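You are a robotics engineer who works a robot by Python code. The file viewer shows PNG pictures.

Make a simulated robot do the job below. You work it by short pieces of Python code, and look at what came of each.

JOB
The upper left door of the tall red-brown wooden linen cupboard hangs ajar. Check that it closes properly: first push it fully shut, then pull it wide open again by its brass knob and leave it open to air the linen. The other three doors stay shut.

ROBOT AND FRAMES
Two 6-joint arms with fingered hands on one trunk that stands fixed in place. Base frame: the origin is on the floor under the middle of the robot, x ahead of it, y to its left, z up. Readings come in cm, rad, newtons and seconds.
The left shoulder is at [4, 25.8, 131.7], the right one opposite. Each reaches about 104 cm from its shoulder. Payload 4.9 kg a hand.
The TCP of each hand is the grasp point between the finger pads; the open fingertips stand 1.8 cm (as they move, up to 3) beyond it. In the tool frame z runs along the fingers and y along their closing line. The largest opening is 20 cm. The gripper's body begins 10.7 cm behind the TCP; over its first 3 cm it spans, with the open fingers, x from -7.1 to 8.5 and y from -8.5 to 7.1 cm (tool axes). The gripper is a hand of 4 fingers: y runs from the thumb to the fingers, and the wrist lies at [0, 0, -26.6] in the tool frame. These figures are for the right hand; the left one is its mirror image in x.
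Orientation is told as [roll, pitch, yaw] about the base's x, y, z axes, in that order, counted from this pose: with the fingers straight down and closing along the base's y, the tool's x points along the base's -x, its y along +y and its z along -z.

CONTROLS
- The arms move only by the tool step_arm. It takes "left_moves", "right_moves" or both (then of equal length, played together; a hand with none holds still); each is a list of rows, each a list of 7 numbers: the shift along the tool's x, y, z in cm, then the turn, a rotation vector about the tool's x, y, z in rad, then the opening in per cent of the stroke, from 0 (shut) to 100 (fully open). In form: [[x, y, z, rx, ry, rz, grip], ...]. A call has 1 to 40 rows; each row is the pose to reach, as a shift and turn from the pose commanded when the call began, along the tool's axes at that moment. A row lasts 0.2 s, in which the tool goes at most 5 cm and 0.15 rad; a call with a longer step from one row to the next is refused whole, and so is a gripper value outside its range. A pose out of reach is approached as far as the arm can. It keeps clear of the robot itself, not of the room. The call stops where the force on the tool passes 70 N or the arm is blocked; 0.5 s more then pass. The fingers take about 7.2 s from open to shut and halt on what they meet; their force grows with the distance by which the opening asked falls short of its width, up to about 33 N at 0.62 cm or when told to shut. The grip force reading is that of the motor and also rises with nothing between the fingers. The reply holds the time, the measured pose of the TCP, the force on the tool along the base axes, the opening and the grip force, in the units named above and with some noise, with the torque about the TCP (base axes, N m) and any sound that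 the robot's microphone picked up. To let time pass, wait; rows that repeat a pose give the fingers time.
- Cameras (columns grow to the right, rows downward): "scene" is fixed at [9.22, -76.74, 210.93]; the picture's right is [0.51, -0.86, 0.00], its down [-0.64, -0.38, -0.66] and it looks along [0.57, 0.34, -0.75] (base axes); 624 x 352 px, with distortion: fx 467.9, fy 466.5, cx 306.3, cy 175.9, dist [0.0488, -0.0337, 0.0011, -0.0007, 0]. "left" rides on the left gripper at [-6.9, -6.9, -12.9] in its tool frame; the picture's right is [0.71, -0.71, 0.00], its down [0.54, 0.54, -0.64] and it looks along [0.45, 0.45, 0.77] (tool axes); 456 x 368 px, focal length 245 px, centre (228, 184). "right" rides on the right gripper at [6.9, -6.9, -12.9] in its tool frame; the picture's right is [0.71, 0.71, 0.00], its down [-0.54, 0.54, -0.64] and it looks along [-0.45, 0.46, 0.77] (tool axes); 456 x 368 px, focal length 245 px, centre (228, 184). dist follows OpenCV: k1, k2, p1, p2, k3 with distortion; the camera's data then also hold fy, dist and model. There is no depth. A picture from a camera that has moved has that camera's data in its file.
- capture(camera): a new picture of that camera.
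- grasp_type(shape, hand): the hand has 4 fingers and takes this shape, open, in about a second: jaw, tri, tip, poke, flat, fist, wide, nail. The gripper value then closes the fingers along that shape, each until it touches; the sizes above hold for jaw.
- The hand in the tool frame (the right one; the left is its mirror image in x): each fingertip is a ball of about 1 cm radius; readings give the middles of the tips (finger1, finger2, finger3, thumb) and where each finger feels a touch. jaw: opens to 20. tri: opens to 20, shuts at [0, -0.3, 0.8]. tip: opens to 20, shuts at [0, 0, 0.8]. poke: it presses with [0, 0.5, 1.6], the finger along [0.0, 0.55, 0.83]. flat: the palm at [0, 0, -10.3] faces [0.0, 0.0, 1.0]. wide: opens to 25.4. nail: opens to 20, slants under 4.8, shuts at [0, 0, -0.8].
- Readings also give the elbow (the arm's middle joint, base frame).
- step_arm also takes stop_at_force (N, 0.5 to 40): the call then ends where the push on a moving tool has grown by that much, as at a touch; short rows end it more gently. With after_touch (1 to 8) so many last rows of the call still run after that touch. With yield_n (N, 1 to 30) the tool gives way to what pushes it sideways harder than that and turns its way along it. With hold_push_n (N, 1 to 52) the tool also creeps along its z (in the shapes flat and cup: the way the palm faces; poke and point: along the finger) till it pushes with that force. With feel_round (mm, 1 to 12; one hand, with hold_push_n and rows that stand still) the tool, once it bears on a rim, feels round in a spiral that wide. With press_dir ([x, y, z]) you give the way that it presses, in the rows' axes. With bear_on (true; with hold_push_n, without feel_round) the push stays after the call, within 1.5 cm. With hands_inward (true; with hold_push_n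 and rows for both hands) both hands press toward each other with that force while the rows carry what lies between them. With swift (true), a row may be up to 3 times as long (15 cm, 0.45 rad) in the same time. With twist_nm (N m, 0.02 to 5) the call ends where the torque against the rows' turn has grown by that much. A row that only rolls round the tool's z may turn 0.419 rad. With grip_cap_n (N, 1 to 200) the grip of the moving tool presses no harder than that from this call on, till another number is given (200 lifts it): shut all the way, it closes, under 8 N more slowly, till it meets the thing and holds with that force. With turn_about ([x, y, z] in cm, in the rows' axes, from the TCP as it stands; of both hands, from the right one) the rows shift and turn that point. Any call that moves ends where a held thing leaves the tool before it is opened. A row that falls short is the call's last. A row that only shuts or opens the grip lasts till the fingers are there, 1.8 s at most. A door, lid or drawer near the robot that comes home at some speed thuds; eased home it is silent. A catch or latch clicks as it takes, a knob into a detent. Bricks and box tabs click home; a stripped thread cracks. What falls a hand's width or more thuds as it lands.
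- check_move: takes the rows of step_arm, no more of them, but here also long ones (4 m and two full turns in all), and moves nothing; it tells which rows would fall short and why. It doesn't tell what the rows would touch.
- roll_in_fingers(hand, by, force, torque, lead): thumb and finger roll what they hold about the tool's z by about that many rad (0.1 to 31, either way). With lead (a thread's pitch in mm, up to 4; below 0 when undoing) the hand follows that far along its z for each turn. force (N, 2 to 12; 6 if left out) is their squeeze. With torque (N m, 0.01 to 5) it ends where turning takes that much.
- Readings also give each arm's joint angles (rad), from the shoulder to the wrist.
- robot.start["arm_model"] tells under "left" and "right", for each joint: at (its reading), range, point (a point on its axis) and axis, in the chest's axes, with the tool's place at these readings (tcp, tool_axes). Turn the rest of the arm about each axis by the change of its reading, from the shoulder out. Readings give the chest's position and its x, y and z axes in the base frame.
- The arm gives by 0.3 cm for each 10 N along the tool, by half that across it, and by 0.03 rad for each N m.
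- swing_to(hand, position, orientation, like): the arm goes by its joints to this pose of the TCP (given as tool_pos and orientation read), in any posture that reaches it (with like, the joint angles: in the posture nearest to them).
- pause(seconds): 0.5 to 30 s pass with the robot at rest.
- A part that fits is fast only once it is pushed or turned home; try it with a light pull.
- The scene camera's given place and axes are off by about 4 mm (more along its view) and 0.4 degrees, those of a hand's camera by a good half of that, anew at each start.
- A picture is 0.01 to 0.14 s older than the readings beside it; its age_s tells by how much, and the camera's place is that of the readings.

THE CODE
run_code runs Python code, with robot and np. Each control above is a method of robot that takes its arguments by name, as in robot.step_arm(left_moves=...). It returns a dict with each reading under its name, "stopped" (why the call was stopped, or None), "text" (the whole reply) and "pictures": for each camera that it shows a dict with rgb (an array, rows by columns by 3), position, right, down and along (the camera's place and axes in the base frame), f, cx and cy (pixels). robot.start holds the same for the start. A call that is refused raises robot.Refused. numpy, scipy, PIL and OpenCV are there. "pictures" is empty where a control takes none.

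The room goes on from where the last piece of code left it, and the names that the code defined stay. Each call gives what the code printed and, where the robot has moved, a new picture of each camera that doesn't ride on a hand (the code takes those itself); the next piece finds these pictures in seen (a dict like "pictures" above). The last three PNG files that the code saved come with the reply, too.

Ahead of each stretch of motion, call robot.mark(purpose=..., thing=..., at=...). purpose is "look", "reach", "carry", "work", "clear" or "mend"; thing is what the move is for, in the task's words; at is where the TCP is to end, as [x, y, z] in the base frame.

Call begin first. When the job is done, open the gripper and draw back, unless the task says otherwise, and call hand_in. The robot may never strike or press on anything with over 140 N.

Request:
begin()

```text
The code runs in /workdir/runs/start0.
t: 0.0
left_tool_pos: [73.66, -3.29, 119.7]
left_orientation: [0.0, 0.0, -0.447]
left_wrist_force: [0.0, -0.4, 0.3]
left_wrist_torque: [0.01, -0.02, -0.04]
left_gripper_width: 19.97
left_gripper_force: 0.1
left_shape: jaw
left_fingertips: [[-11.02, -0.02, 0.78], [0.04, 11.03, 0.76], [11.0, 0.01, 0.77], [0.08, -11.08, 0.85]]
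left_joint angles: [1.555, -0.398, 0.0, 0.396, 1.016, -2.55, 2.543]
left_elbow: [38.71, 11.33, 134.34]
right_tool_pos: [43.23, -49.2, 126.47]
right_orientation: [0.0, -0.001, -0.447]
right_wrist_force: [0.1, 0.4, 0.7]
right_wrist_torque: [-0.03, -0.01, 0.0]
right_gripper_width: 20.01
right_gripper_force: 0.0
right_shape: jaw
right_fingertips: [[10.91, 0.03, 0.81], [-0.02, 10.91, 0.86], [-10.92, 0.01, 0.75], [-0.05, -10.99, 0.79]]
right_joint angles: [0.155, 2.142, 0.0, 1.894, -1.581, 1.878, 1.688]
right_elbow: [4.12, -57.07, 152.13]
chest position: [0.08, 0.0, 131.66]
chest axes: [[1.0, 0.0, 0.0], [0.0, 1.0, 0.0], [0.0, 0.0, 1.0]]
at 0 s; pictures: scene
```

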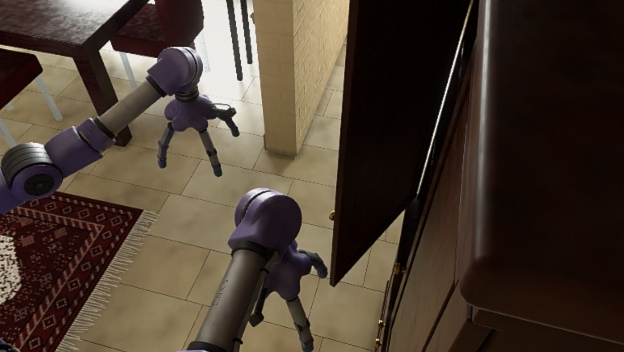

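```python
from PIL import Image
import json
print(robot.start.keys())
print(robot.start['arm_model'])
def save(p,name,scale=2,gamma=1.0):
    a=p['rgb'].astype(np.float32)/255
    a=(a**gamma*255).astype(np.uint8)
    im=Image.fromarray(a); im=im.resize((im.width*scale,im.height*scale),Image.LANCZOS); im.save(name)
P={}
for c in ['scene','left','right']:
    r=robot.capture(camera=c)
    p=r['pictures'][c]; P[c]=p
    print(c,{k:v for k,v in p.items() if k!='rgb'})
    save(p,c+'0.png',2,0.6)
```

```text
dict_keys(['stopped', 'text', 't', 'left_tool_pos', 'left_orientation', 'left_wrist_force', 'left_wrist_torque', 'left_gripper_width', 'left_gripper_force', 'left_shape', 'left_fingertips', 'left_joint angles', 'left_elbow', 'right_tool_pos', 'right_orientation', 'right_wrist_force', 'right_wrist_torque', 'right_gripper_width', 'right_gripper_force', 'right_shape', 'right_fingertips', 'right_joint angles', 'right_elbow', 'chest position', 'chest axes', 'pictures', 'arm_model'])
{'left': {'at': [1.55544, -0.39741, 0.0, 0.39549, 1.01665, -2.5494, 2.54277], 'range': [[-1.15192, 2.96706], [-0.40143, 2.56563], [0.0, 0.0], [0.03491, 2.51327], [-2.86234, 2.86234], [-2.86234, 2.86234], [-3.00197, 3.00197]], 'point': [[4.0, 18.16, 0.0], [4.0, 25.81, 0.0], [14.32, 21.48, -0.16], [38.45, 11.37, 2.74], [50.48, 6.33, 4.44], [73.66, -3.33, 14.5], [73.66, -3.33, 9.0]], 'axis': [[0.0, -1.0, 0.0], [0.0155, 0.0, 0.9999], [0.0, 0.0, 0.0], [-0.387, -0.9221, 0.006], [-0.8568, 0.3572, -0.372], [-0.8559, -0.1317, 0.5001], [-0.0001, -0.0001, 1.0]], 'slides': [False, False, False, False, False, False, False], 'tcp': [73.66, -3.33, -12.07], 'tool_axes': [[-0.9022, 0.4314, 0.0], [0.4314, 0.9022, 0.0001], [0.0001, 0.0001, -1.0]]}, 'right': {'at': [0.15499, 2.14187, 0.0, 1.89351, -1.58144, 1.8785,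 1.68721], 'range': [[-1.15192, 2.96706], [-0.40143, 2.56563], [0.0, 0.0], [0.03491, 2.51327], [-2.86234, 2.86234], [-2.86234, 2.86234], [-3.00197, 3.00197]], 'point': [[4.0, -18.17, 0.0], [4.0, -25.81, 0.0], [3.07, -35.23, 5.98], [4.12, -57.21, 20.43], [17.16, -56.42, 21.96], [43.22, -49.2, 21.34], [43.22, -49.2, 15.84]], 'axis': [[0.0, -1.0, 0.0], [-0.988, 0.0, -0.1543], [0.0, 0.0, 0.0], [-0.1298, 0.5405, 0.8312], [0.9635, 0.2668, -0.0231], [0.2802, 0.8194, -0.5001], [0.0, 0.0001, -1.0]], 'slides': [False, False, False, False, False, False, False], 'tcp': [43.22, -49.2, -5.23], 'tool_axes': [[-0.9022, 0.4313, 0.0], [0.4313, 0.9022, 0.0001], [0.0, 0.0001, -1.0]]}}
scene {'position': array([  9.22, -76.74, 210.93]), 'right': array([ 0.5107, -0.8597,  0.    ]), 'down': array([-0.6437, -0.3824, -0.6629]), 'along': array([ 0.57  ,  0.3386, -0.7487]), 'f': 467.9, 'cx': 306.3, 'cy': 175.9, 'fy': 466.5, 'dist': array([ 0.0488, -0.0337,  0.0011, -0.0007,  0.    ]), 'model': 'radial', 'age_s': 0.042}
left {'position': array([ 76.98, -12.55, 132.64]), 'right': array([-9.428e-01, -3.334e-01,  4.000e-04]), 'down': array([-0.2551,  0.722 ,  0.6431]), 'along': array([-0.2148,  0.6062, -0.7658]), 'f': 245.3, 'cx': 228.0, 'cy': 184.0, 'age_s': 0.042}
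right {'position': array([ 33.93, -52.45, 139.35]), 'right': array([-0.3326,  0.943 , -0.001 ]), 'down': array([0.7224, 0.2554, 0.6426]), 'along': array([ 0.6063,  0.213 , -0.7662]), 'f': 245.3, 'cx': 228.0, 'cy': 184.0, 'age_s': 0.047}
at 0 s; pictures: scene0.png, left0.png, right0.png
```

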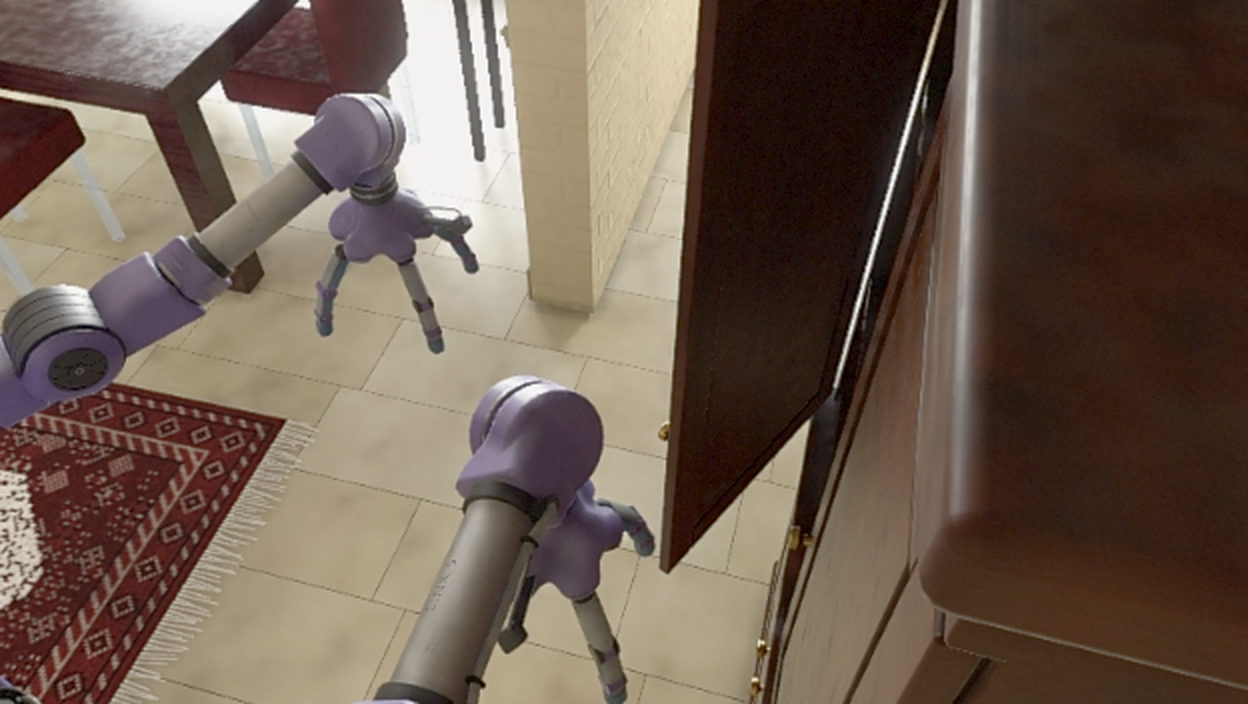

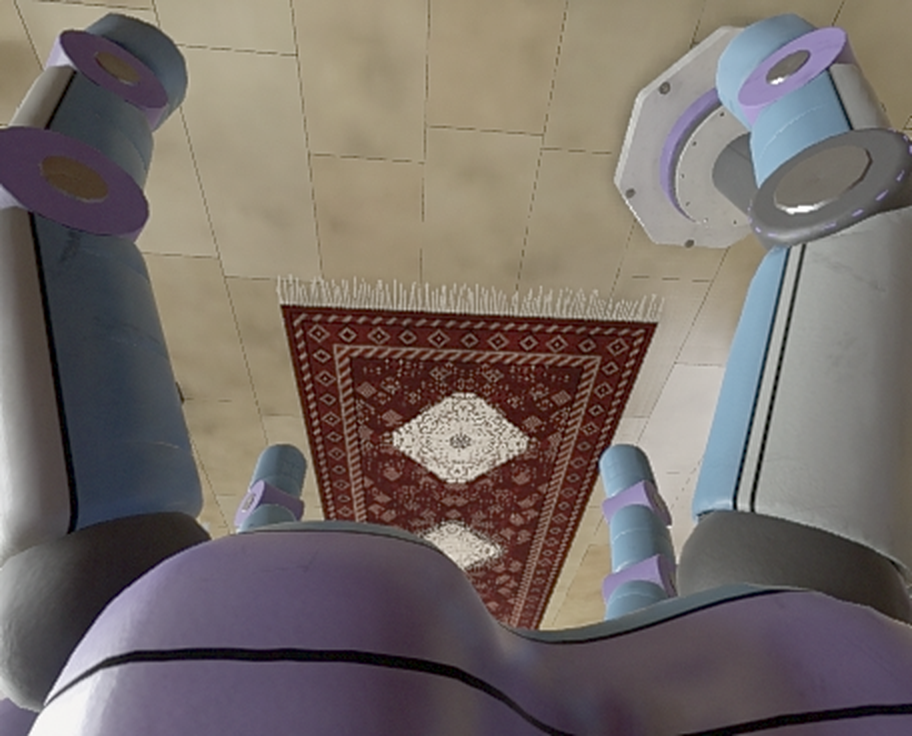

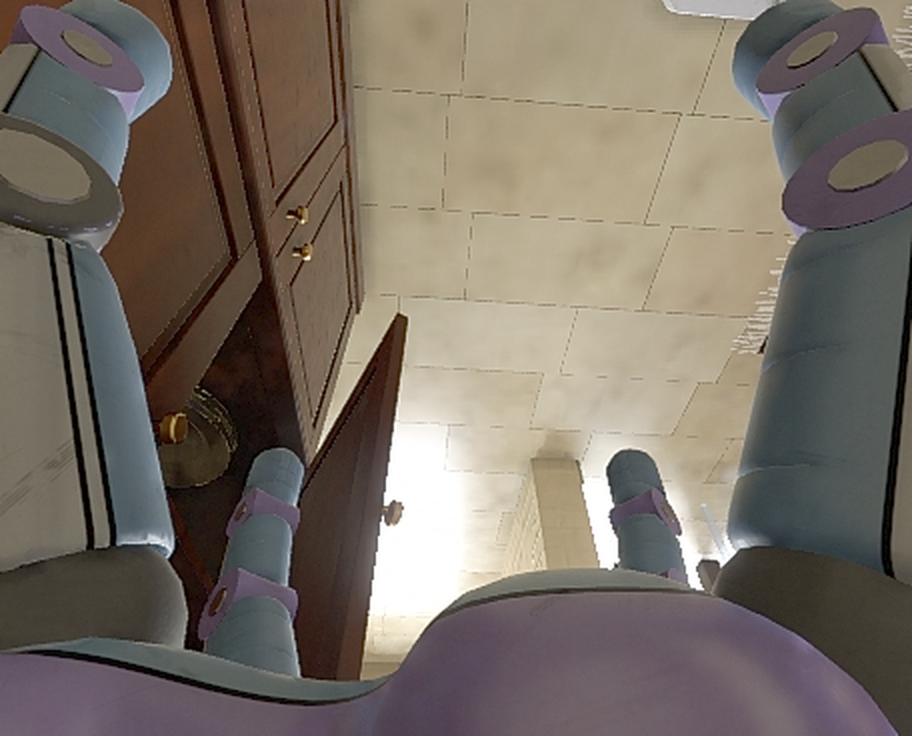

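```python
import cv2
from PIL import ImageDraw
def avgcap(c,n=8):
    ps=[robot.capture(camera=c)['pictures'][c] for _ in range(n)]
    p=dict(ps[-1]); p['rgb']=np.mean([q['rgb'].astype(np.float32) for q in ps],0)
    for k in ['position','right','down','along']:
        p[k]=np.mean([q[k] for q in ps],0)
    return p
def crop(p,box,name,scale=6,gamma=0.5,grid=10):
    x0,y0,x1,y1=box
    a=(np.clip(p['rgb'].astype(np.float32)/255,0,1)**gamma*255).astype(np.uint8)[y0:y1,x0:x1]
    im=Image.fromarray(a).resize(((x1-x0)*scale,(y1-y0)*scale),Image.BICUBIC)
    d=ImageDraw.Draw(im)
    for x in range((x0//grid+1)*grid,x1,grid):
        X=(x-x0+0.5)*scale; d.line([(X,0),(X,8)],fill=(0,255,0)); d.text((X-8,9),str(x),fill=(0,255,0))
    for y in range((y0//grid+1)*grid,y1,grid):
        Y=(y-y0+0.5)*scale; d.line([(0,Y),(8,Y)],fill=(0,255,0)); d.text((10,Y-5),str(y),fill=(0,255,0))
    im.save(name); return im
S0=avgcap('scene'); R0=avgcap('right')
crop(S0,(310,150,490,352),'a.png',6)
crop(R0,(60,80,230,350),'b.png',5)
crop(S0,(320,0,520,220),'c.png',5,0.4)
```

```text
at 0 s; pictures: a.png, b.png, c.png
```

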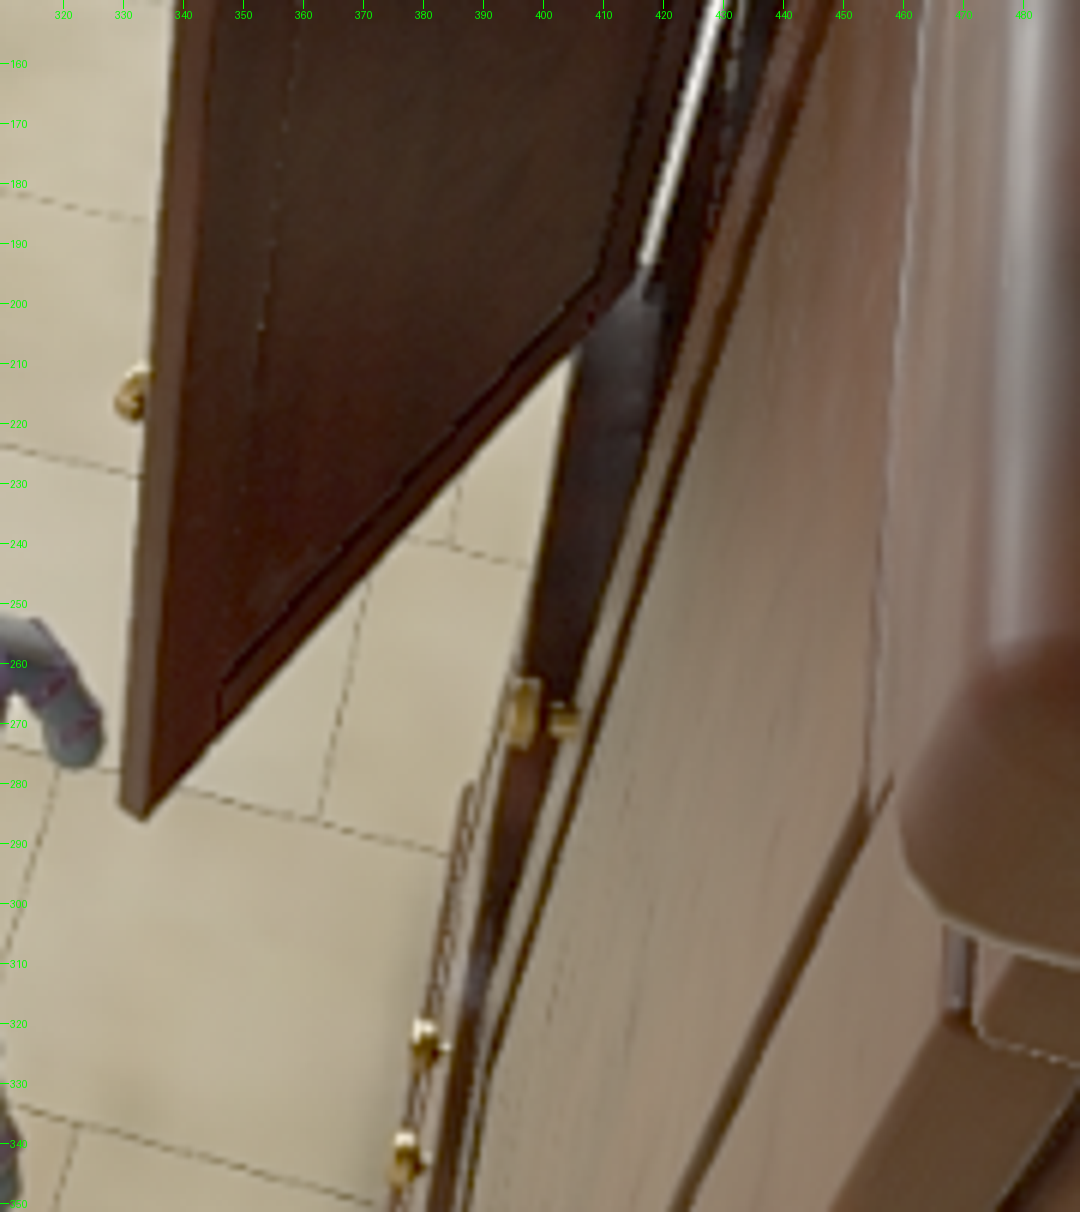

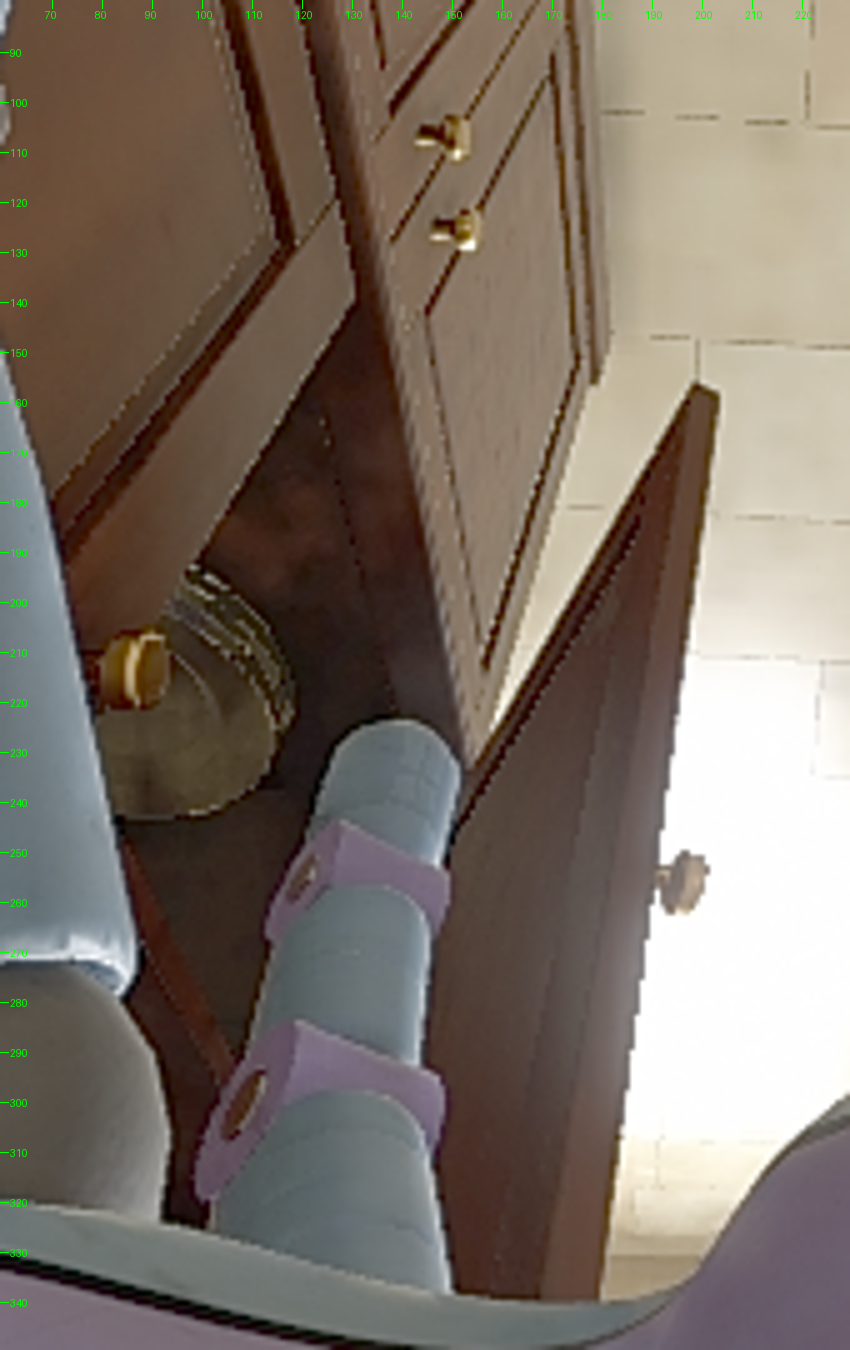

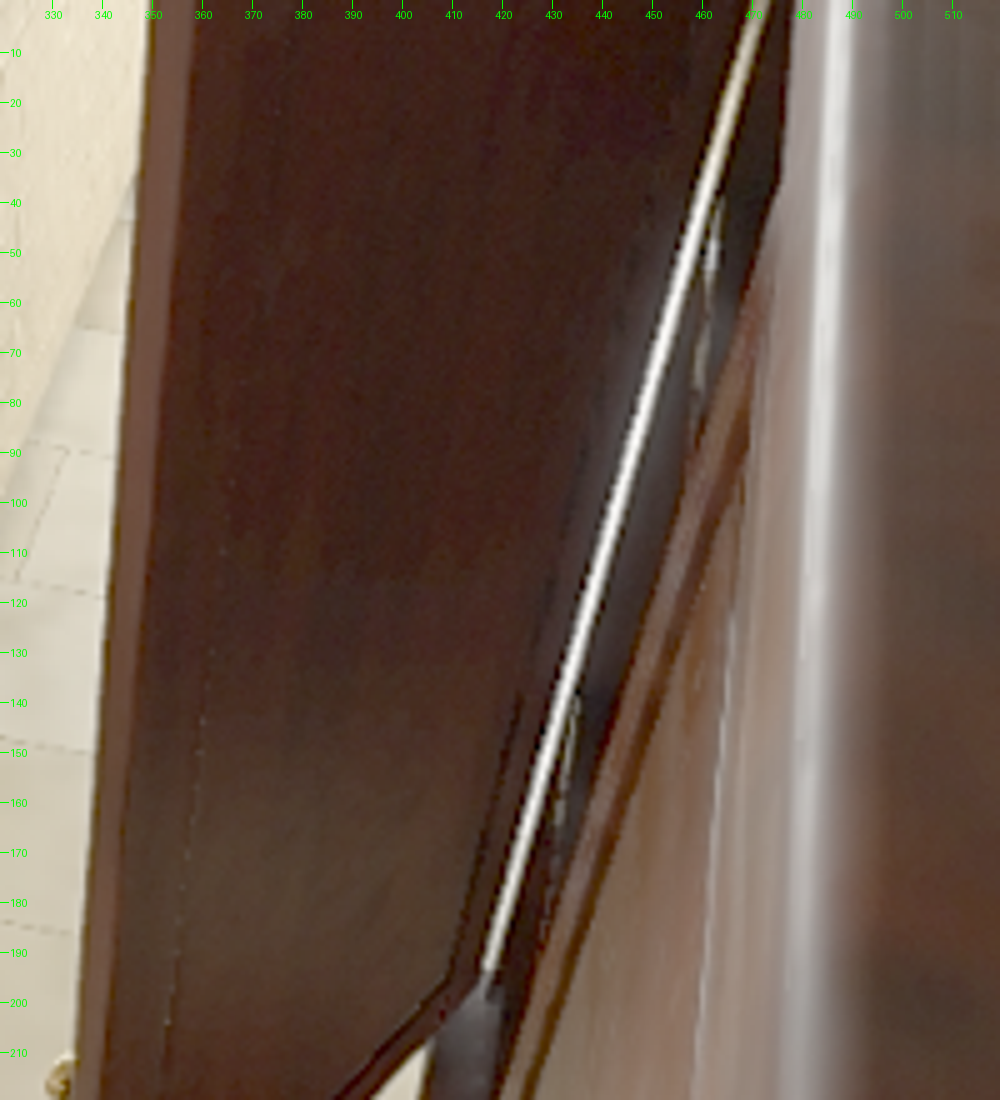

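```python
np.set_printoptions(precision=2,suppress=True,linewidth=160)
def ray(p,u,v):
    K=np.array([[p['f'],0,p['cx']],[0,p.get('fy',p['f']),p['cy']],[0,0,1.]])
    d=np.array(p.get('dist',np.zeros(5)),float)
    x,y=cv2.undistortPoints(np.array([[[u,v]]],float),K,d)[0,0]
    r=x*np.array(p['right'])+y*np.array(p['down'])+np.array(p['along'])
    return np.array(p['position'],float),r/np.linalg.norm(r)
def proj(p,X):
    X=np.atleast_2d(X).astype(float)-p['position']
    c=np.stack([X@p['right'],X@p['down'],X@p['along']],1)
    K=np.array([[p['f'],0,p['cx']],[0,p.get('fy',p['f']),p['cy']],[0,0,1.]])
    d=np.array(p.get('dist',np.zeros(5)),float)
    return cv2.projectPoints(c,np.zeros(3),np.zeros(3),K,d)[0][:,0]
def tri(*obs):
    A=np.zeros((3,3));b=np.zeros(3);rs=[ray(*o) for o in obs]
    for o,d in rs:
        M=np.eye(3)-np.outer(d,d);A+=M;b+=M@o
    X=np.linalg.solve(A,b)
    return X,[round(float(np.linalg.norm(np.cross(X-o,d))),2) for o,d in rs]
def atz(p,u,v,z):
    o,d=ray(p,u,v);return o+d*(z-o[2])/d[2]
print('ajar knob',tri((S0,332,215),(R0,196.5,256)))
print('UR knob',tri((S0,396.5,268.5),(R0,87,213.5)))
print('LL knob',tri((S0,380,323),(R0,153,125.5)))
print('LR knob',tri((S0,377,342.3),(R0,151,107)))
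print('door corner outer',tri((S0,329.3,283.7),(R0,203.3,158.7)))
print('door corner inner',tri((S0,333.3,286.3),(R0,198.7,155.7)))
print('UR door bottom corner',tri((S0,390,328),(R0,130.5,139)))
for uv in [(181,150),(178,80)]: print('floor',atz(R0,*uv,0))
```

```text
ajar knob (array([ 77.45, -44.12, 110.12]), [0.11, 0.11])
UR knob (array([ 71.53, -65.33, 109.89]), [0.23, 0.23])
LL knob (array([ 78.53, -63.75,  62.94]), [0.06, 0.06])
LR knob (array([ 72.67, -65.51,  61.91]), [0.01, 0.01])
door corner outer (array([ 74.95, -45.96,  78.66]), [0.24, 0.24])
door corner inner (array([ 75.36, -47.3 ,  77.36]), [0.1, 0.1])
UR door bottom corner (array([ 72.33, -67.24,  80.43]), [1.97, 1.97])
floor [126.81 -52.95   0.  ]
floor [ 83.29 -64.19   0.  ]
at 0 s; pictures: none, as the robot has not moved
```

```python
for z in [77,78,79]:
    a=atz(S0,333.3,286.3,z);b=atz(S0,417,196,z);c=atz(S0,405,207.5,z)
    print(z,'door bottom inner',a,b,np.degrees(np.arctan2(*(b-a)[1::-1])),np.linalg.norm(b-a),np.degrees(np.arctan2(*(c-a)[1::-1])))
    a=atz(R0,198.7,155.7,z);b=atz(R0,157,225,z)
    print('   R',a,b,np.degrees(np.arctan2(*(b-a)[1::-1])))
    a=atz(R0,130.5,139,z);b=atz(R0,119.8,80,z)
    print('   UR bottom',a,b,np.degrees(np.arctan2(*(a-b)[1::-1])))
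    a=atz(R0,152,229,z-2);b=atz(R0,126.5,80,z-2)
    print('   low top',a,b,np.degrees(np.arctan2(*(a-b)[1::-1])))
    a=atz(S0,405.5,208,z-2);b=atz(S0,396,260,z-2)
    print('   low top S',a,b,np.degrees(np.arctan2(*(a-b)[1::-1])))
a=atz(R0,180,102,0);b=atz(R0,385,116,0);print('tile',np.degrees(np.arctan2(*(b-a)[1::-1])))
a=atz(S0,487,0,190);b=atz(S0,477,250,190);print('top',a,b,np.degrees(np.arctan2(*(a-b)[1::-1])))
# hinge gap vertical plane
for uv in [(417,193),(441,108),(471,3)]:
    o,d=ray(S0,*uv);print('gap azimuth',np.degrees(np.arctan2(d[1],d[0])))
for uv in [(329.3,283.7),(339,150),(349.3,3)]:
    o,d=ray(S0,*uv);print('door outer edge azimuth',np.degrees(np.arctan2(d[1],d[0])))
print('wall',atz(S0,264,150,0),atz(S0,296,156,0),atz(S0,346,45,0))
crop(R0,(170,230,220,280),'a.png',16,0.8,5)
crop(R0,(60,190,110,240),'b.png',16,0.6,5)
crop(S0,(375,245,425,295),'c.png',16,0.6,5)
```

```text
77 door bottom inner [ 75.46 -47.3   77.  ] [123.46 -56.19  77.  ] -10.486208129559998 48.824736558993834 -10.00355536072225
   R [ 75.69 -47.19  77.  ] [111.88 -54.08  77.  ] -10.78394849747774
   UR bottom [ 76.69 -67.17  77.  ] [ 60.76 -71.14  77.  ] 13.990674537127093
   low top [117.53 -55.66  75.  ] [ 61.06 -70.14  75.  ] 14.385339253184382
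   low top S [117.72 -54.41  75.  ] [ 95.69 -60.2   75.  ] 14.718427518659048
78 door bottom inner [ 74.96 -47.52  78.  ] [122.61 -56.34  78.  ] -10.486208129559989 48.46018241459758 -10.003555360722252
   R [ 75.02 -47.27  78.  ] [110.63 -54.06  78.  ] -10.783948497477738
   UR bottom [ 76.   -66.94  78.  ] [ 60.33 -70.84  78.  ] 13.990674537127093
   low top [116.23 -55.61  76.  ] [ 60.63 -69.87  76.  ] 14.385339253184386
   low top S [116.92 -54.57  76.  ] [ 95.05 -60.32  76.  ] 14.718427518659068
79 door bottom inner [ 74.47 -47.74  79.  ] [121.76 -56.49  79.  ] -10.486208129559998 48.09562827020128 -10.003555360722252
   R [ 74.35 -47.36  79.  ] [109.38 -54.03  79.  ] -10.78394849747774
   UR bottom [ 75.31 -66.7   79.  ] [ 59.9  -70.54  79.  ] 13.990674537127141
   low top [114.93 -55.56  77.  ] [ 60.21 -69.59  77.  ] 14.385339253184386
   low top S [116.12 -54.74  77.  ] [ 94.41 -60.44  77.  ] 14.718427518659063
tile 105.43358627223743
top [ 51.25 -70.37 190.  ] [ 25.26 -77.56 190.  ] 15.465781627440666
gap azimuth 10.339745526940893
gap azimuth 10.322345412238642
gap azimuth 10.307119740512064
door outer edge azimuth 25.00202904920569
door outer edge azimuth 25.047849244958137
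door outer edge azimuth 25.147156182365833
wall [175.02  52.88   0.  ] [180.86  32.71   0.  ] [306.33  62.89   0.  ]
at 0 s; pictures: a.png, b.png, c.png
```

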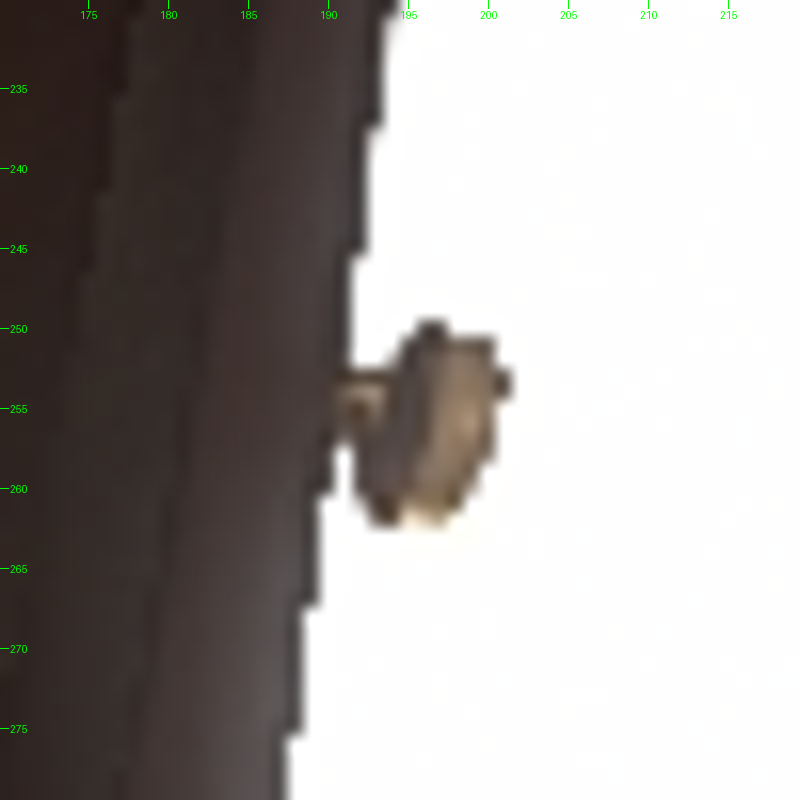

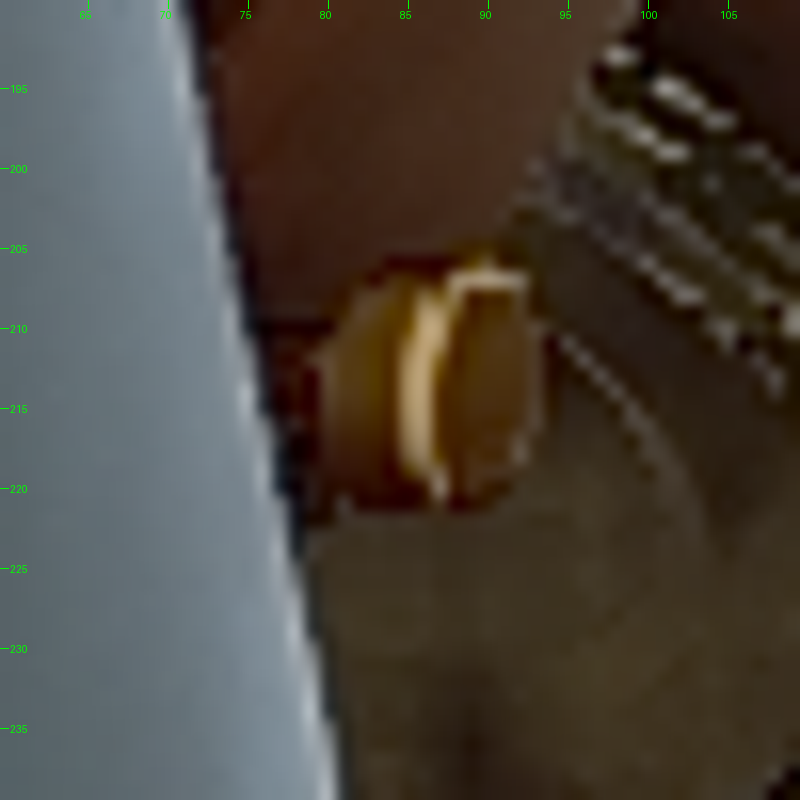

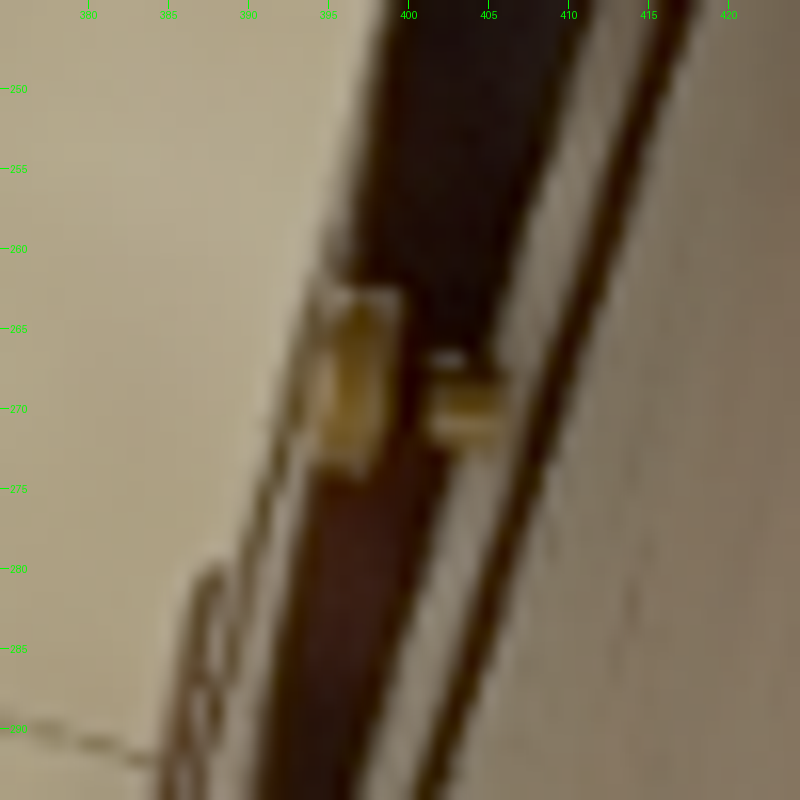

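```python
from scipy.spatial.transform import Rotation as Rot, Slerp
from scipy.optimize import least_squares
AM=robot.start['arm_model']; CH=np.array(robot.start['chest position'])
def fk(h,q):
    m=AM[h];R=np.eye(3);t=np.zeros(3);pts=[]
    for i in range(7):
        a=np.array(m['axis'][i],float);p=np.array(m['point'][i],float)
        pts.append(R@p+t+CH)
        if np.linalg.norm(a)<.1: continue
        Ri=Rot.from_rotvec(a/np.linalg.norm(a)*(q[i]-m['at'][i])).as_matrix()
        t=t+R@(p-Ri@p);R=R@Ri
    return R@np.array(m['tcp'])+t+CH,R@np.array(m['tool_axes']).T,np.array(pts)
IDX=[0,1,3,4,5,6]
def ik(h,p,R,q0):
    rg=np.array(AM[h]['range'])[IDX]
    def f(x):
        q=np.zeros(7);q[IDX]=x;a,B,_=fk(h,q)
        return np.r_[a-p,30*Rot.from_matrix(B@R.T).as_rotvec()]
    x0=np.clip(np.array(q0)[IDX],rg[:,0]+1e-4,rg[:,1]-1e-4)
    s=least_squares(f,x0,bounds=(rg[:,0],rg[:,1]));q=np.zeros(7);q[IDX]=s.x
    return q,np.linalg.norm(s.fun)
R00=np.diag([-1.,1,-1])
def ori2R(o): return Rot.from_euler('xyz',o).as_matrix()@R00
def R2ori(R): return Rot.from_matrix(R@R00.T).as_euler('xyz')
def Rtool(psi,up=1):
    z=np.array([np.cos(np.radians(psi)),np.sin(np.radians(psi)),0]);y=np.array([0,0,up*1.]);return np.stack([np.cross(y,z),y,z],1)
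YAW=14.8;H=np.array([122.5,-55.0,110.0])
def un(th):
    a=np.radians(YAW-th);return np.array([np.cos(a),np.sin(a),0]),np.array([-np.sin(a),np.cos(a),0])
u,n=un(25.3);K=np.array([77.45,-44.12,110]);print((K-H)@u,(K-H)@n,(np.array([74.95,-45.96,110])-H)@u,(np.array([74.95,-45.96,110])-H)@n)
ku,kn=(K-H)@u,(K-H)@n
def knob(th):
    u,n=un(th);return H+ku*u+kn*n
print(knob(0))
qR=np.array(robot.start['right_joint angles']);qL=np.array(robot.start['left_joint angles'])
rng=np.random.default_rng(0)
for up in [1,-1]:
  for th,psi in [(25,-55),(0,-55),(30,-40),(60,-28),(68,-31)]:
    R=Rtool(psi,up);p=knob(th)-0.8*R[:,2];sols=[]
    for k in range(25):
        rg=np.array(AM['right']['range']);q,e=ik('right',p,R,rng.uniform(rg[:,0],rg[:,1]))
        if e<0.1 and not any(np.abs(q-s).max()<0.05 for s in sols): sols.append(q)
    print(up,th,psi,p)
    for s in sols: print('    ',s,'elbow',fk('right',s)[2][3])
```

```text
-46.27835610311072 2.4881029708745865 -48.40118000511505 0.22332512722653758
[ 77.12 -64.42 110.  ]
1 25 -55 [ 76.93 -43.7  110.  ]
     [ 0.45 -0.09  0.    1.47 -1.1  -1.19  1.48] elbow [ 23.16 -22.57  99.59]
     [ 0.45 -0.09  0.    1.47  1.39  1.19 -2.31] elbow [ 23.16 -22.57  99.58]
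1 0 -55 [ 76.66 -63.76 110.  ]
     [ 0.46  0.35  0.    1.39 -0.73 -1.09  1.5 ] elbow [ 22.55 -38.48 101.63]
     [ 0.46  0.35  0.    1.39  1.82  1.09 -2.23] elbow [ 22.55 -38.49 101.63]
1 30 -40 [ 77.88 -39.95 110.  ]
     [ 0.34 -0.08  0.    1.63 -0.97 -0.91  1.23] elbow [ 19.56 -22.94  97.67]
     [ 0.34 -0.08  0.    1.63  1.69  0.91 -2.39] elbow [ 19.56 -22.95  97.67]
1 60 -28 [ 90.95 -20.03 110.  ]
     [ 0.66 -0.32  0.    1.08  1.37  0.77 -2.08] elbow [ 28.38 -14.23 105.6 ]
     [ 0.66 -0.32  0.    1.08 -1.37 -0.77  1.46] elbow [ 28.37 -14.23 105.6 ]
1 68 -31 [ 96.08 -16.04 110.  ]
     [ 0.99 -0.32  0.    0.51 -1.53 -0.96  1.88] elbow [ 35.41 -13.9  114.93]
     [ 0.99 -0.32  0.    0.51  1.1   0.96 -1.77] elbow [ 35.41 -13.91 114.93]
-1 25 -55 [ 76.93 -43.7  110.  ]
     [ 0.45 -0.09  0.    1.47  1.39  1.19  0.83] elbow [ 23.16 -22.58  99.58]
     [ 0.45 -0.09  0.    1.47 -1.1  -1.19 -1.66] elbow [ 23.16 -22.57  99.58]
-1 0 -55 [ 76.66 -63.76 110.  ]
     [0.46 0.35 0.   1.39 1.82 1.09 0.91] elbow [ 22.54 -38.49 101.63]
     [ 0.46  0.35  0.    1.39 -0.73 -1.09 -1.64] elbow [ 22.54 -38.48 101.63]
-1 30 -40 [ 77.88 -39.95 110.  ]
     [ 0.34 -0.08  0.    1.63 -0.97 -0.91 -1.91] elbow [ 19.56 -22.94  97.67]
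     [ 0.34 -0.08  0.    1.63  1.69  0.91  0.75] elbow [ 19.56 -22.95  97.66]
-1 60 -28 [ 90.95 -20.03 110.  ]
     [ 0.66 -0.32  0.    1.08  1.37  0.77  1.06] elbow [ 28.38 -14.23 105.6 ]
     [ 0.66 -0.32  0.    1.08 -1.37 -0.77 -1.68] elbow [ 28.37 -14.23 105.6 ]
-1 68 -31 [ 96.08 -16.04 110.  ]
     [ 0.99 -0.32  0.    0.51 -1.53 -0.96 -1.26] elbow [ 35.41 -13.9  114.93]
     [ 0.99 -0.32  0.    0.51  1.1   0.96  1.37] elbow [ 35.42 -13.91 114.93]
at 0 s; pictures: none, as the robot has not moved
```

```python
def boxdist(X,o,ax,lo,hi):
    c=(np.atleast_2d(X)-o)@ax
    d=np.maximum(np.maximum(lo-c,c-hi),0);return np.linalg.norm(d,axis=1)
def d_door(X,th):
    u,n=un(th);return boxdist(X,H*[1,1,0],np.stack([u,n,[0,0,1]],1),np.array([-48.5,-1.7,77]),np.array([0,0.2,190]))
def d_cup(X):
    u,n=un(0);return boxdist(X,H*[1,1,0],np.stack([u,n,[0,0,1]],1),np.array([-102,-60,0]),np.array([3,0.7,195]))
def handpts(p,R,w=11,side=(14.6,0,-4)):
    L=[]
    for a,b in [((0,5,-10),(0,w,.8)),((0,-5,-10),(0,-w,.8)),((5,0,-10),side),((-5,0,-10),(-side[0],0,side[2]))]:
        for s in np.linspace(0,1,6): L.append(np.array(a)*(1-s)+np.array(b)*s)
    L+= [(6.9,-6.9,-12.9),(0,0,-20)]
    return p+np.array(L,float)@R.T
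for up,qq in [(1,[0.45,-0.09,0,1.47,-1.1,-1.19,1.48]),(-1,[0.45,-0.09,0,1.47,1.39,1.19,0.83])]:
  for psi,pos in [(-45,[67,-34,110]),(-40,[60,-30,110])]:
    R=Rtool(psi,up);q1,e=ik('right',np.array(pos,float),R,qq);print(up,psi,pos,q1,e)
    p0=fk('right',qR)[0]
    for s in np.linspace(0,1,11):
        p,Rr,pts=fk('right',qR*(1-s)+q1*s);hp=handpts(p,Rr)
        dl=np.array(pos)-p0;t=np.clip((p-p0)@dl/(dl@dl),0,1)
        print('  %.1f'%s,p,'z',Rr[:,2],'wrist',pts[5],'elb',pts[3],'door %.1f cup %.1f off %.1f'%(d_door(hp,25.3).min(),d_cup(hp).min(),np.linalg.norm(p-p0-t*dl)))
```

```text
1 -45 [67, -34, 110] [ 0.09 -0.39  0.    1.9  -1.31 -0.87  1.2 ] 4.6717003961425054e-14
  0.0 [ 43.3  -49.18 126.42] z [ 0.  0. -1.] wrist [ 43.3  -49.18 152.99] elb [  4.2  -57.21 152.09] door 19.6 cup 15.7 off 0.0
  0.1 [ 49.96 -46.44 121.13] z [ 0.21  0.22 -0.95] wrist [ 44.37 -52.19 146.46] elb [  5.59 -61.26 143.67] door 12.0 cup 16.9 off 1.6
  0.2 [ 56.3  -42.07 117.99] z [ 0.41  0.43 -0.8 ] wrist [ 45.44 -53.51 139.37] elb [  6.98 -63.05 134.48] door 6.6 cup 19.7 off 1.0
  0.3 [ 61.9  -37.47 117.21] z [ 0.58  0.59 -0.56] wrist [ 46.43 -53.06 132.16] elb [  8.27 -62.46 125.13] door 4.3 cup 23.3 off 3.1
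  0.4 [ 66.5  -33.9  118.29] z [ 0.72  0.64 -0.26] wrist [ 47.28 -50.87 125.28] elb [  9.38 -59.52 116.21] door 4.0 cup 24.0 off 7.0
  0.5 [ 69.91 -32.14 120.16] z [0.83 0.56 0.04] wrist [ 47.96 -47.07 119.15] elb [ 10.25 -54.43 108.29] door 3.5 cup 23.2 off 10.5
  0.6 [ 72.05 -32.28 121.56] z [0.89 0.36 0.28] wrist [ 48.42 -41.93 114.14] elb [ 10.84 -47.51 101.88] door 4.2 cup 21.7 off 12.7
  0.7 [ 72.84 -33.69 121.4 ] z [0.91 0.08 0.41] wrist [ 48.67 -35.75 110.56] elb [ 11.14 -39.2   97.39] door 6.8 cup 20.7 off 12.7
  0.8 [ 72.26 -35.24 119.18] z [ 0.89 -0.24  0.4 ] wrist [ 48.7  -28.95 108.63] elb [ 11.15 -30.03  95.11] door 7.3 cup 21.3 off 10.6
  0.9 [ 70.3  -35.68 115.08] z [ 0.82 -0.52  0.25] wrist [ 48.53 -21.96 108.44] elb [ 10.9  -20.6   95.19] door 8.1 cup 24.4 off 6.2
  1.0 [ 67. -34. 110.] z [ 0.71 -0.71 -0.  ] wrist [ 48.21 -15.21 110.  ] elb [ 10.44 -11.5   97.63] door 13.5 cup 29.9 off 0.0
1 -40 [60, -30, 110] [-0.15 -0.4   0.    2.11 -1.23 -0.6   1.03] 4.792472984388049
  0.0 [ 43.3  -49.18 126.42] z [ 0.  0. -1.] wrist [ 43.3  -49.18 152.99] elb [  4.2  -57.21 152.09] door 19.6 cup 15.7 off 0.0
  0.1 [ 48.56 -45.29 119.66] z [ 0.15  0.23 -0.96] wrist [ 44.53 -51.41 145.2 ] elb [  5.88 -61.27 143.6 ] door 12.6 cup 18.3 off 2.6
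  0.2 [ 53.3  -39.54 115.08] z [ 0.3   0.46 -0.83] wrist [ 45.32 -51.86 137.23] elb [  7.12 -63.06 134.28] door 9.2 cup 22.9 off 2.4
  0.3 [ 57.39 -33.34 113.12] z [ 0.44  0.65 -0.62] wrist [ 45.63 -50.61 129.53] elb [  7.81 -62.44 124.77] door 10.0 cup 26.6 off 0.4
  0.4 [ 60.82 -28.12 113.54] z [ 0.58  0.74 -0.34] wrist [ 45.48 -47.85 122.55] elb [  7.91 -59.47 115.67] door 11.7 cup 29.6 off 4.1
  0.5 [ 63.58 -24.99 115.44] z [ 0.7   0.71 -0.05] wrist [ 44.92 -43.86 116.64] elb [  7.46 -54.34 107.62] door 12.0 cup 31.9 off 8.2
  0.6 [ 65.57 -24.39 117.54] z [0.81 0.55 0.21] wrist [ 44.05 -38.98 112.04] elb [  6.58 -47.36 101.12] door 11.3 cup 30.4 off 10.9
  0.7 [ 66.6  -26.07 118.56] z [0.89 0.28 0.36] wrist [ 43.01 -33.59 108.92] elb [  5.41 -39.01  96.63] door 11.7 cup 28.3 off 11.5
  0.8 [ 66.41 -29.09 117.55] z [ 0.92 -0.04  0.39] wrist [ 41.92 -28.08 107.29] elb [  4.17 -29.8   94.41] door 14.2 cup 26.8 off 9.9
  0.9 [ 64.75 -32.15 114.23] z [ 0.9  -0.35  0.27] wrist [ 40.92 -22.83 107.09] elb [  3.08 -20.33  94.61] door 13.5 cup 26.9 off 6.6
  1.0 [ 61.51 -33.86 109.01] z [ 0.81 -0.59  0.03] wrist [ 40.09 -18.16 108.15] elb [  2.34 -11.22  97.2 ] door 16.9 cup 29.2 off 4.1
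-1 -45 [67, -34, 110] [ 0.09 -0.39  0.    1.9   1.38  0.87  0.75] 2.1361276766521867e-08
  0.0 [ 43.3  -49.18 126.42] z [ 0.  0. -1.] wrist [ 43.3  -49.18 152.99] elb [  4.2  -57.21 152.09] door 19.6 cup 15.7 off 0.0
  0.1 [ 43.98 -39.25 123.26] z [-0.01  0.49 -0.87] wrist [ 44.37 -52.19 146.46] elb [  5.59 -61.26 143.67] door 16.8 cup 25.1 off 8.0
  0.2 [ 44.33 -30.9  125.47] z [-0.04  0.85 -0.52] wrist [ 45.44 -53.51 139.37] elb [  6.98 -63.05 134.49] door 19.3 cup 25.9 off 15.5
  0.3 [ 44.79 -26.57 131.1 ] z [-0.06  1.   -0.04] wrist [ 46.43 -53.06 132.16] elb [  8.27 -62.46 125.14] door 22.3 cup 27.0 off 21.2
  0.4 [ 45.85 -27.19 137.24] z [-0.05  0.89  0.45] wrist [ 47.29 -50.87 125.28] elb [  9.38 -59.53 116.22] door 21.7 cup 28.3 off 23.7
  0.5 [ 47.85 -31.95 140.98] z [-0.    0.57  0.82] wrist [ 47.96 -47.08 119.14] elb [ 10.25 -54.44 108.3 ] door 17.6 cup 29.6 off 22.7
  0.6 [ 50.88 -38.53 140.37] z [0.09 0.13 0.99] wrist [ 48.43 -41.93 114.14] elb [ 10.84 -47.52 101.89] door 12.5 cup 22.9 off 18.8
  0.7 [ 54.76 -43.99 135.07] z [ 0.23 -0.31  0.92] wrist [ 48.67 -35.76 110.56] elb [ 11.14 -39.21  97.4 ] door 8.6 cup 16.8 off 13.9
  0.8 [ 59.08 -45.68 126.46] z [ 0.39 -0.63  0.67] wrist [ 48.7  -28.95 108.62] elb [ 11.15 -30.05  95.12] door 8.3 cup 16.2 off 9.5
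  0.9 [ 63.32 -42.25 117.13] z [ 0.56 -0.76  0.33] wrist [ 48.53 -21.96 108.44] elb [ 10.9  -20.61  95.19] door 10.5 cup 22.0 off 5.5
  1.0 [ 67. -34. 110.] z [ 0.71 -0.71  0.  ] wrist [ 48.21 -15.21 110.  ] elb [ 10.44 -11.51  97.62] door 13.5 cup 29.9 off 0.0
-1 -40 [60, -30, 110] [-0.15 -0.4   0.    2.11  1.61  0.6   0.72] 4.781617701547453
  0.0 [ 43.3  -49.18 126.42] z [ 0.  0. -1.] wrist [ 43.3  -49.18 152.99] elb [  4.2  -57.21 152.09] door 19.6 cup 15.7 off 0.0
  0.1 [ 43.6  -38.15 122.19] z [-0.03  0.5  -0.87] wrist [ 44.53 -51.41 145.2 ] elb [  5.88 -61.27 143.6 ] door 17.2 cup 25.9 off 7.1
  0.2 [ 43.45 -28.87 124.03] z [-0.07  0.87 -0.5 ] wrist [ 45.32 -51.86 137.22] elb [  7.12 -63.06 134.28] door 21.4 cup 27.7 off 14.7
  0.3 [ 43.76 -24.11 129.68] z [-0.07  1.    0.01] wrist [ 45.64 -50.61 129.53] elb [  7.8  -62.44 124.77] door 25.0 cup 29.6 off 20.8
  0.4 [ 45.13 -24.8  135.75] z [-0.01  0.87  0.5 ] wrist [ 45.48 -47.86 122.55] elb [  7.91 -59.47 115.67] door 24.1 cup 31.4 off 23.6
  0.5 [ 47.66 -29.81 139.01] z [0.1  0.53 0.84] wrist [ 44.92 -43.86 116.63] elb [  7.46 -54.34 107.62] door 19.8 cup 33.1 off 22.2
  0.6 [ 50.97 -36.44 137.56] z [0.26 0.1  0.96] wrist [ 44.05 -38.98 112.03] elb [  6.58 -47.36 101.12] door 15.0 cup 24.7 off 17.5
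  0.7 [ 54.44 -41.57 131.52] z [ 0.43 -0.3   0.85] wrist [ 43.01 -33.58 108.9 ] elb [  5.41 -39.01  96.63] door 12.6 cup 19.3 off 11.9
  0.8 [ 57.49 -42.92 122.87] z [ 0.59 -0.56  0.59] wrist [ 41.92 -28.07 107.28] elb [  4.17 -29.8   94.41] door 14.1 cup 19.4 off 8.1
  0.9 [ 59.85 -39.91 114.52] z [ 0.71 -0.64  0.28] wrist [ 40.92 -22.82 107.09] elb [  3.07 -20.33  94.61] door 14.2 cup 25.1 off 6.4
  1.0 [ 61.51 -33.85 109.02] z [ 0.81 -0.59  0.03] wrist [ 40.09 -18.15 108.15] elb [  2.33 -11.22  97.2 ] door 16.9 cup 29.3 off 4.1
at 0 s; pictures: none, as the robot has not moved
```

```python
def pose(r,h='right'): return np.array(r[h+'_tool_pos'],float),ori2R(r[h+'_orientation'])
def rows_from(p0,R0_,poses,grips):
    out=[]
    for (p,R),g in zip(poses,grips):
        out.append([*map(float,R0_.T@(p-p0)),*map(float,Rot.from_matrix(R0_.T@R).as_rotvec()),float(g)])
    return out
def ease(n):
    t=np.arange(1,n+1)/n;return t*t*(3-2*t)
def line(p0,Ra,p1,Rb,n):
    rv=Rot.from_matrix(Ra.T@Rb).as_rotvec()
    return [(p0+(p1-p0)*s,Ra@Rot.from_rotvec(rv*s).as_matrix()) for s in ease(n)]
pL,RL=pose(robot.start,'left')
N=16
lrows=rows_from(pL,RL,line(pL,RL,np.array([65,29,119.7]),RL,N),[100]*N)
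c=robot.check_move(left_moves=lrows);print(c['text'])
```

```text
left hand would fall short: row 3, 4, 5, 6, 7, 8, 9, 10, 11, 12, 13, 14, 15, 16 (row 3: joint 2, 5 at its end (1 is at the shoulder); short by 0.6 cm and 0.0 rad; no clear posture reaches the last pose from here)
left fingertips at the last pose, as now bent (base frame): [[74.9, 24.2, 118.8], [69.7, 38.9, 118.8], [55.0, 33.7, 118.8], [60.2, 19.0, 118.8]]
at 0 s; pictures: scene
```

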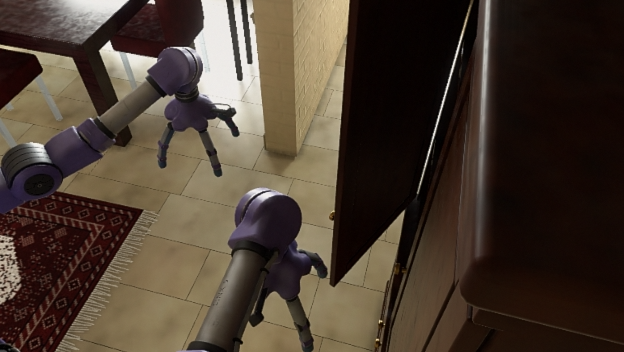

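```python
qL1=qL.copy();qL1[1]=0.08
pm,Rm,_=fk('left',qL)
N=16
lrows=rows_from(pm,Rm,[fk('left',qL+(qL1-qL)*s)[:2] for s in ease(N)],[100]*N)
print(fk('left',qL1)[0])
c=robot.check_move(left_moves=lrows);print(c['text'])
```

```text
[ 79.31  32.05 119.49]
every row is in reach
left fingertips at the last pose, as now bent (base frame): [[90.2, 32.4, 118.7], [78.9, 43.1, 118.8], [68.2, 31.7, 118.7], [79.6, 21.1, 118.6]]
at 0 s; pictures: scene
```

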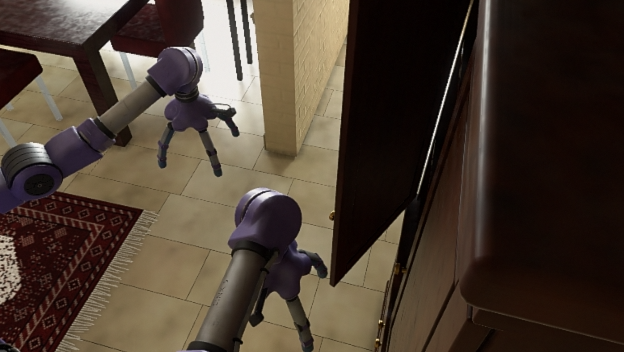

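```python
robot.mark(purpose='reach',thing='upper left door of the linen cupboard',at=[43.2,-49.2,126.5])
r=robot.grasp_type(shape='tip',hand='right');print(r['right_fingertips'])
robot.mark(purpose='clear',thing='left hand out of the way of the upper left door',at=[79.3,32.0,119.5])
rrows=[[0,0,0,0,0,0,float(100-2.7*(i+1))] for i in range(N)]
r=robot.step_arm(left_moves=lrows,right_moves=rrows);print(r['text'])
print(r['pictures'].keys())
```

```text
[[14.12, -0.04, -0.83], [-0.02, 10.91, 0.86], [-14.05, -0.05, -0.84], [-0.05, -10.99, 0.79]]
t: 4.7
left_tool_pos: [79.19, 32.12, 119.45]
left_orientation: [0.008, 0.006, 0.031]
left_wrist_force: [0.8, 0.0, 0.2]
left_wrist_torque: [-0.01, -0.02, 0.01]
left_gripper_width: 19.98
left_gripper_force: 0.1
left_shape: jaw
left_fingertips: [[-11.02, -0.02, 0.78], [0.04, 11.03, 0.76], [11.0, 0.01, 0.77], [0.08, -11.08, 0.85]]
left_joint angles: [1.566, 0.08, 0.0, 0.374, 1.002, -2.532, 2.527]
left_elbow: [41.33, 28.79, 134.83]
right_tool_pos: [43.24, -49.2, 126.47]
right_orientation: [-0.001, -0.001, -0.447]
right_wrist_force: [0.3, 0.1, -0.3]
right_wrist_torque: [-0.03, -0.02, -0.03]
right_gripper_width: 11.31
right_gripper_force: 0.0
right_shape: tip
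right_fingertips: [[13.96, 0.04, -0.84], [0.03, 6.64, 0.9], [-13.94, 0.04, -0.78], [-0.03, -6.62, 0.75]]
right_joint angles: [0.155, 2.142, 0.0, 1.894, -1.581, 1.878, 1.688]
right_elbow: [4.12, -57.07, 152.13]
left joints allow a turn about the tool's z of: [5.585, -0.349]
right joints allow a turn about the tool's z of: [1.222, -4.538]
chest position: [0.09, 0.0, 131.66]
chest axes: [[1.0, 0.0, -0.0001], [0.0, 1.0, 0.0], [0.0001, 0.0, 1.0]]
dict_keys([])
at 5 s; pictures: scene
```

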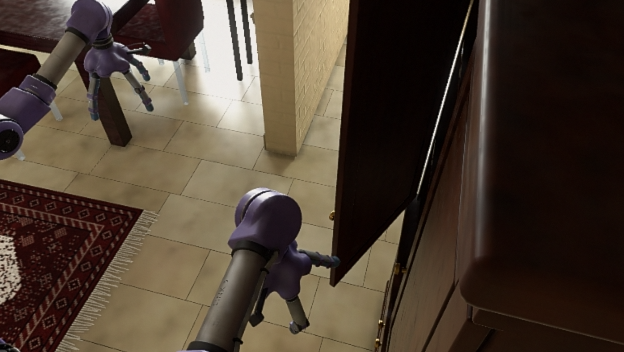

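```python
qq=[0.45,-0.09,0,1.47,-1.1,-1.19,1.48]
for psi,pos in [(-45,[67,-35,110]),(-40,[65,-35,110]),(-40,[64,-34.5,110]),(-35,[65,-32,110]),(-30,[65,-30,110]),(-45,[63,-37,110]),(-35,[67,-31,110])]:
    R=Rtool(psi,1);q1,e=ik('right',np.array(pos,float),R,qq)
    dd=[];dc=[]
    for s in np.linspace(0,1,41):
        p,Rr,pts=fk('right',qR*(1-s)+q1*s);hp=handpts(p,Rr,6.65,(14,0,-.84))
        dd.append(d_door(hp,25.3).min());dc.append(d_cup(hp).min())
    print(psi,pos,q1,round(e,2),'door %.1f cup %.1f'%(min(dd),min(dc)))
```

```text
-45 [67, -35, 110] [ 0.09 -0.36  0.    1.9  -1.26 -0.88  1.19] 0.0 door 2.3 cup 16.1
-40 [65, -35, 110] [ 0.   -0.35  0.    2.02 -1.15 -0.78  1.05] 0.0 door 6.0 cup 16.1
-40 [64, -34.5, 110] [-0.03 -0.39  0.    2.04 -1.19 -0.74  1.04] 0.0 door 7.2 cup 16.1
-35 [65, -32, 110] [-0.04 -0.4   0.    2.05 -1.12 -0.65  0.93] 0.45 door 8.1 cup 16.1
-30 [65, -30, 110] [-0.08 -0.4   0.    2.08 -0.98 -0.56  0.77] 0.89 door 9.7 cup 16.1
-45 [63, -37, 110] [-0.01 -0.34  0.    2.03 -1.2  -0.85  1.14] 0.0 door 5.9 cup 16.1
-35 [67, -31, 110] [ 0.01 -0.4   0.    1.99 -1.15 -0.66  0.97] 0.53 door 6.3 cup 16.1
at 5 s; pictures: none, as the robot has not moved
```

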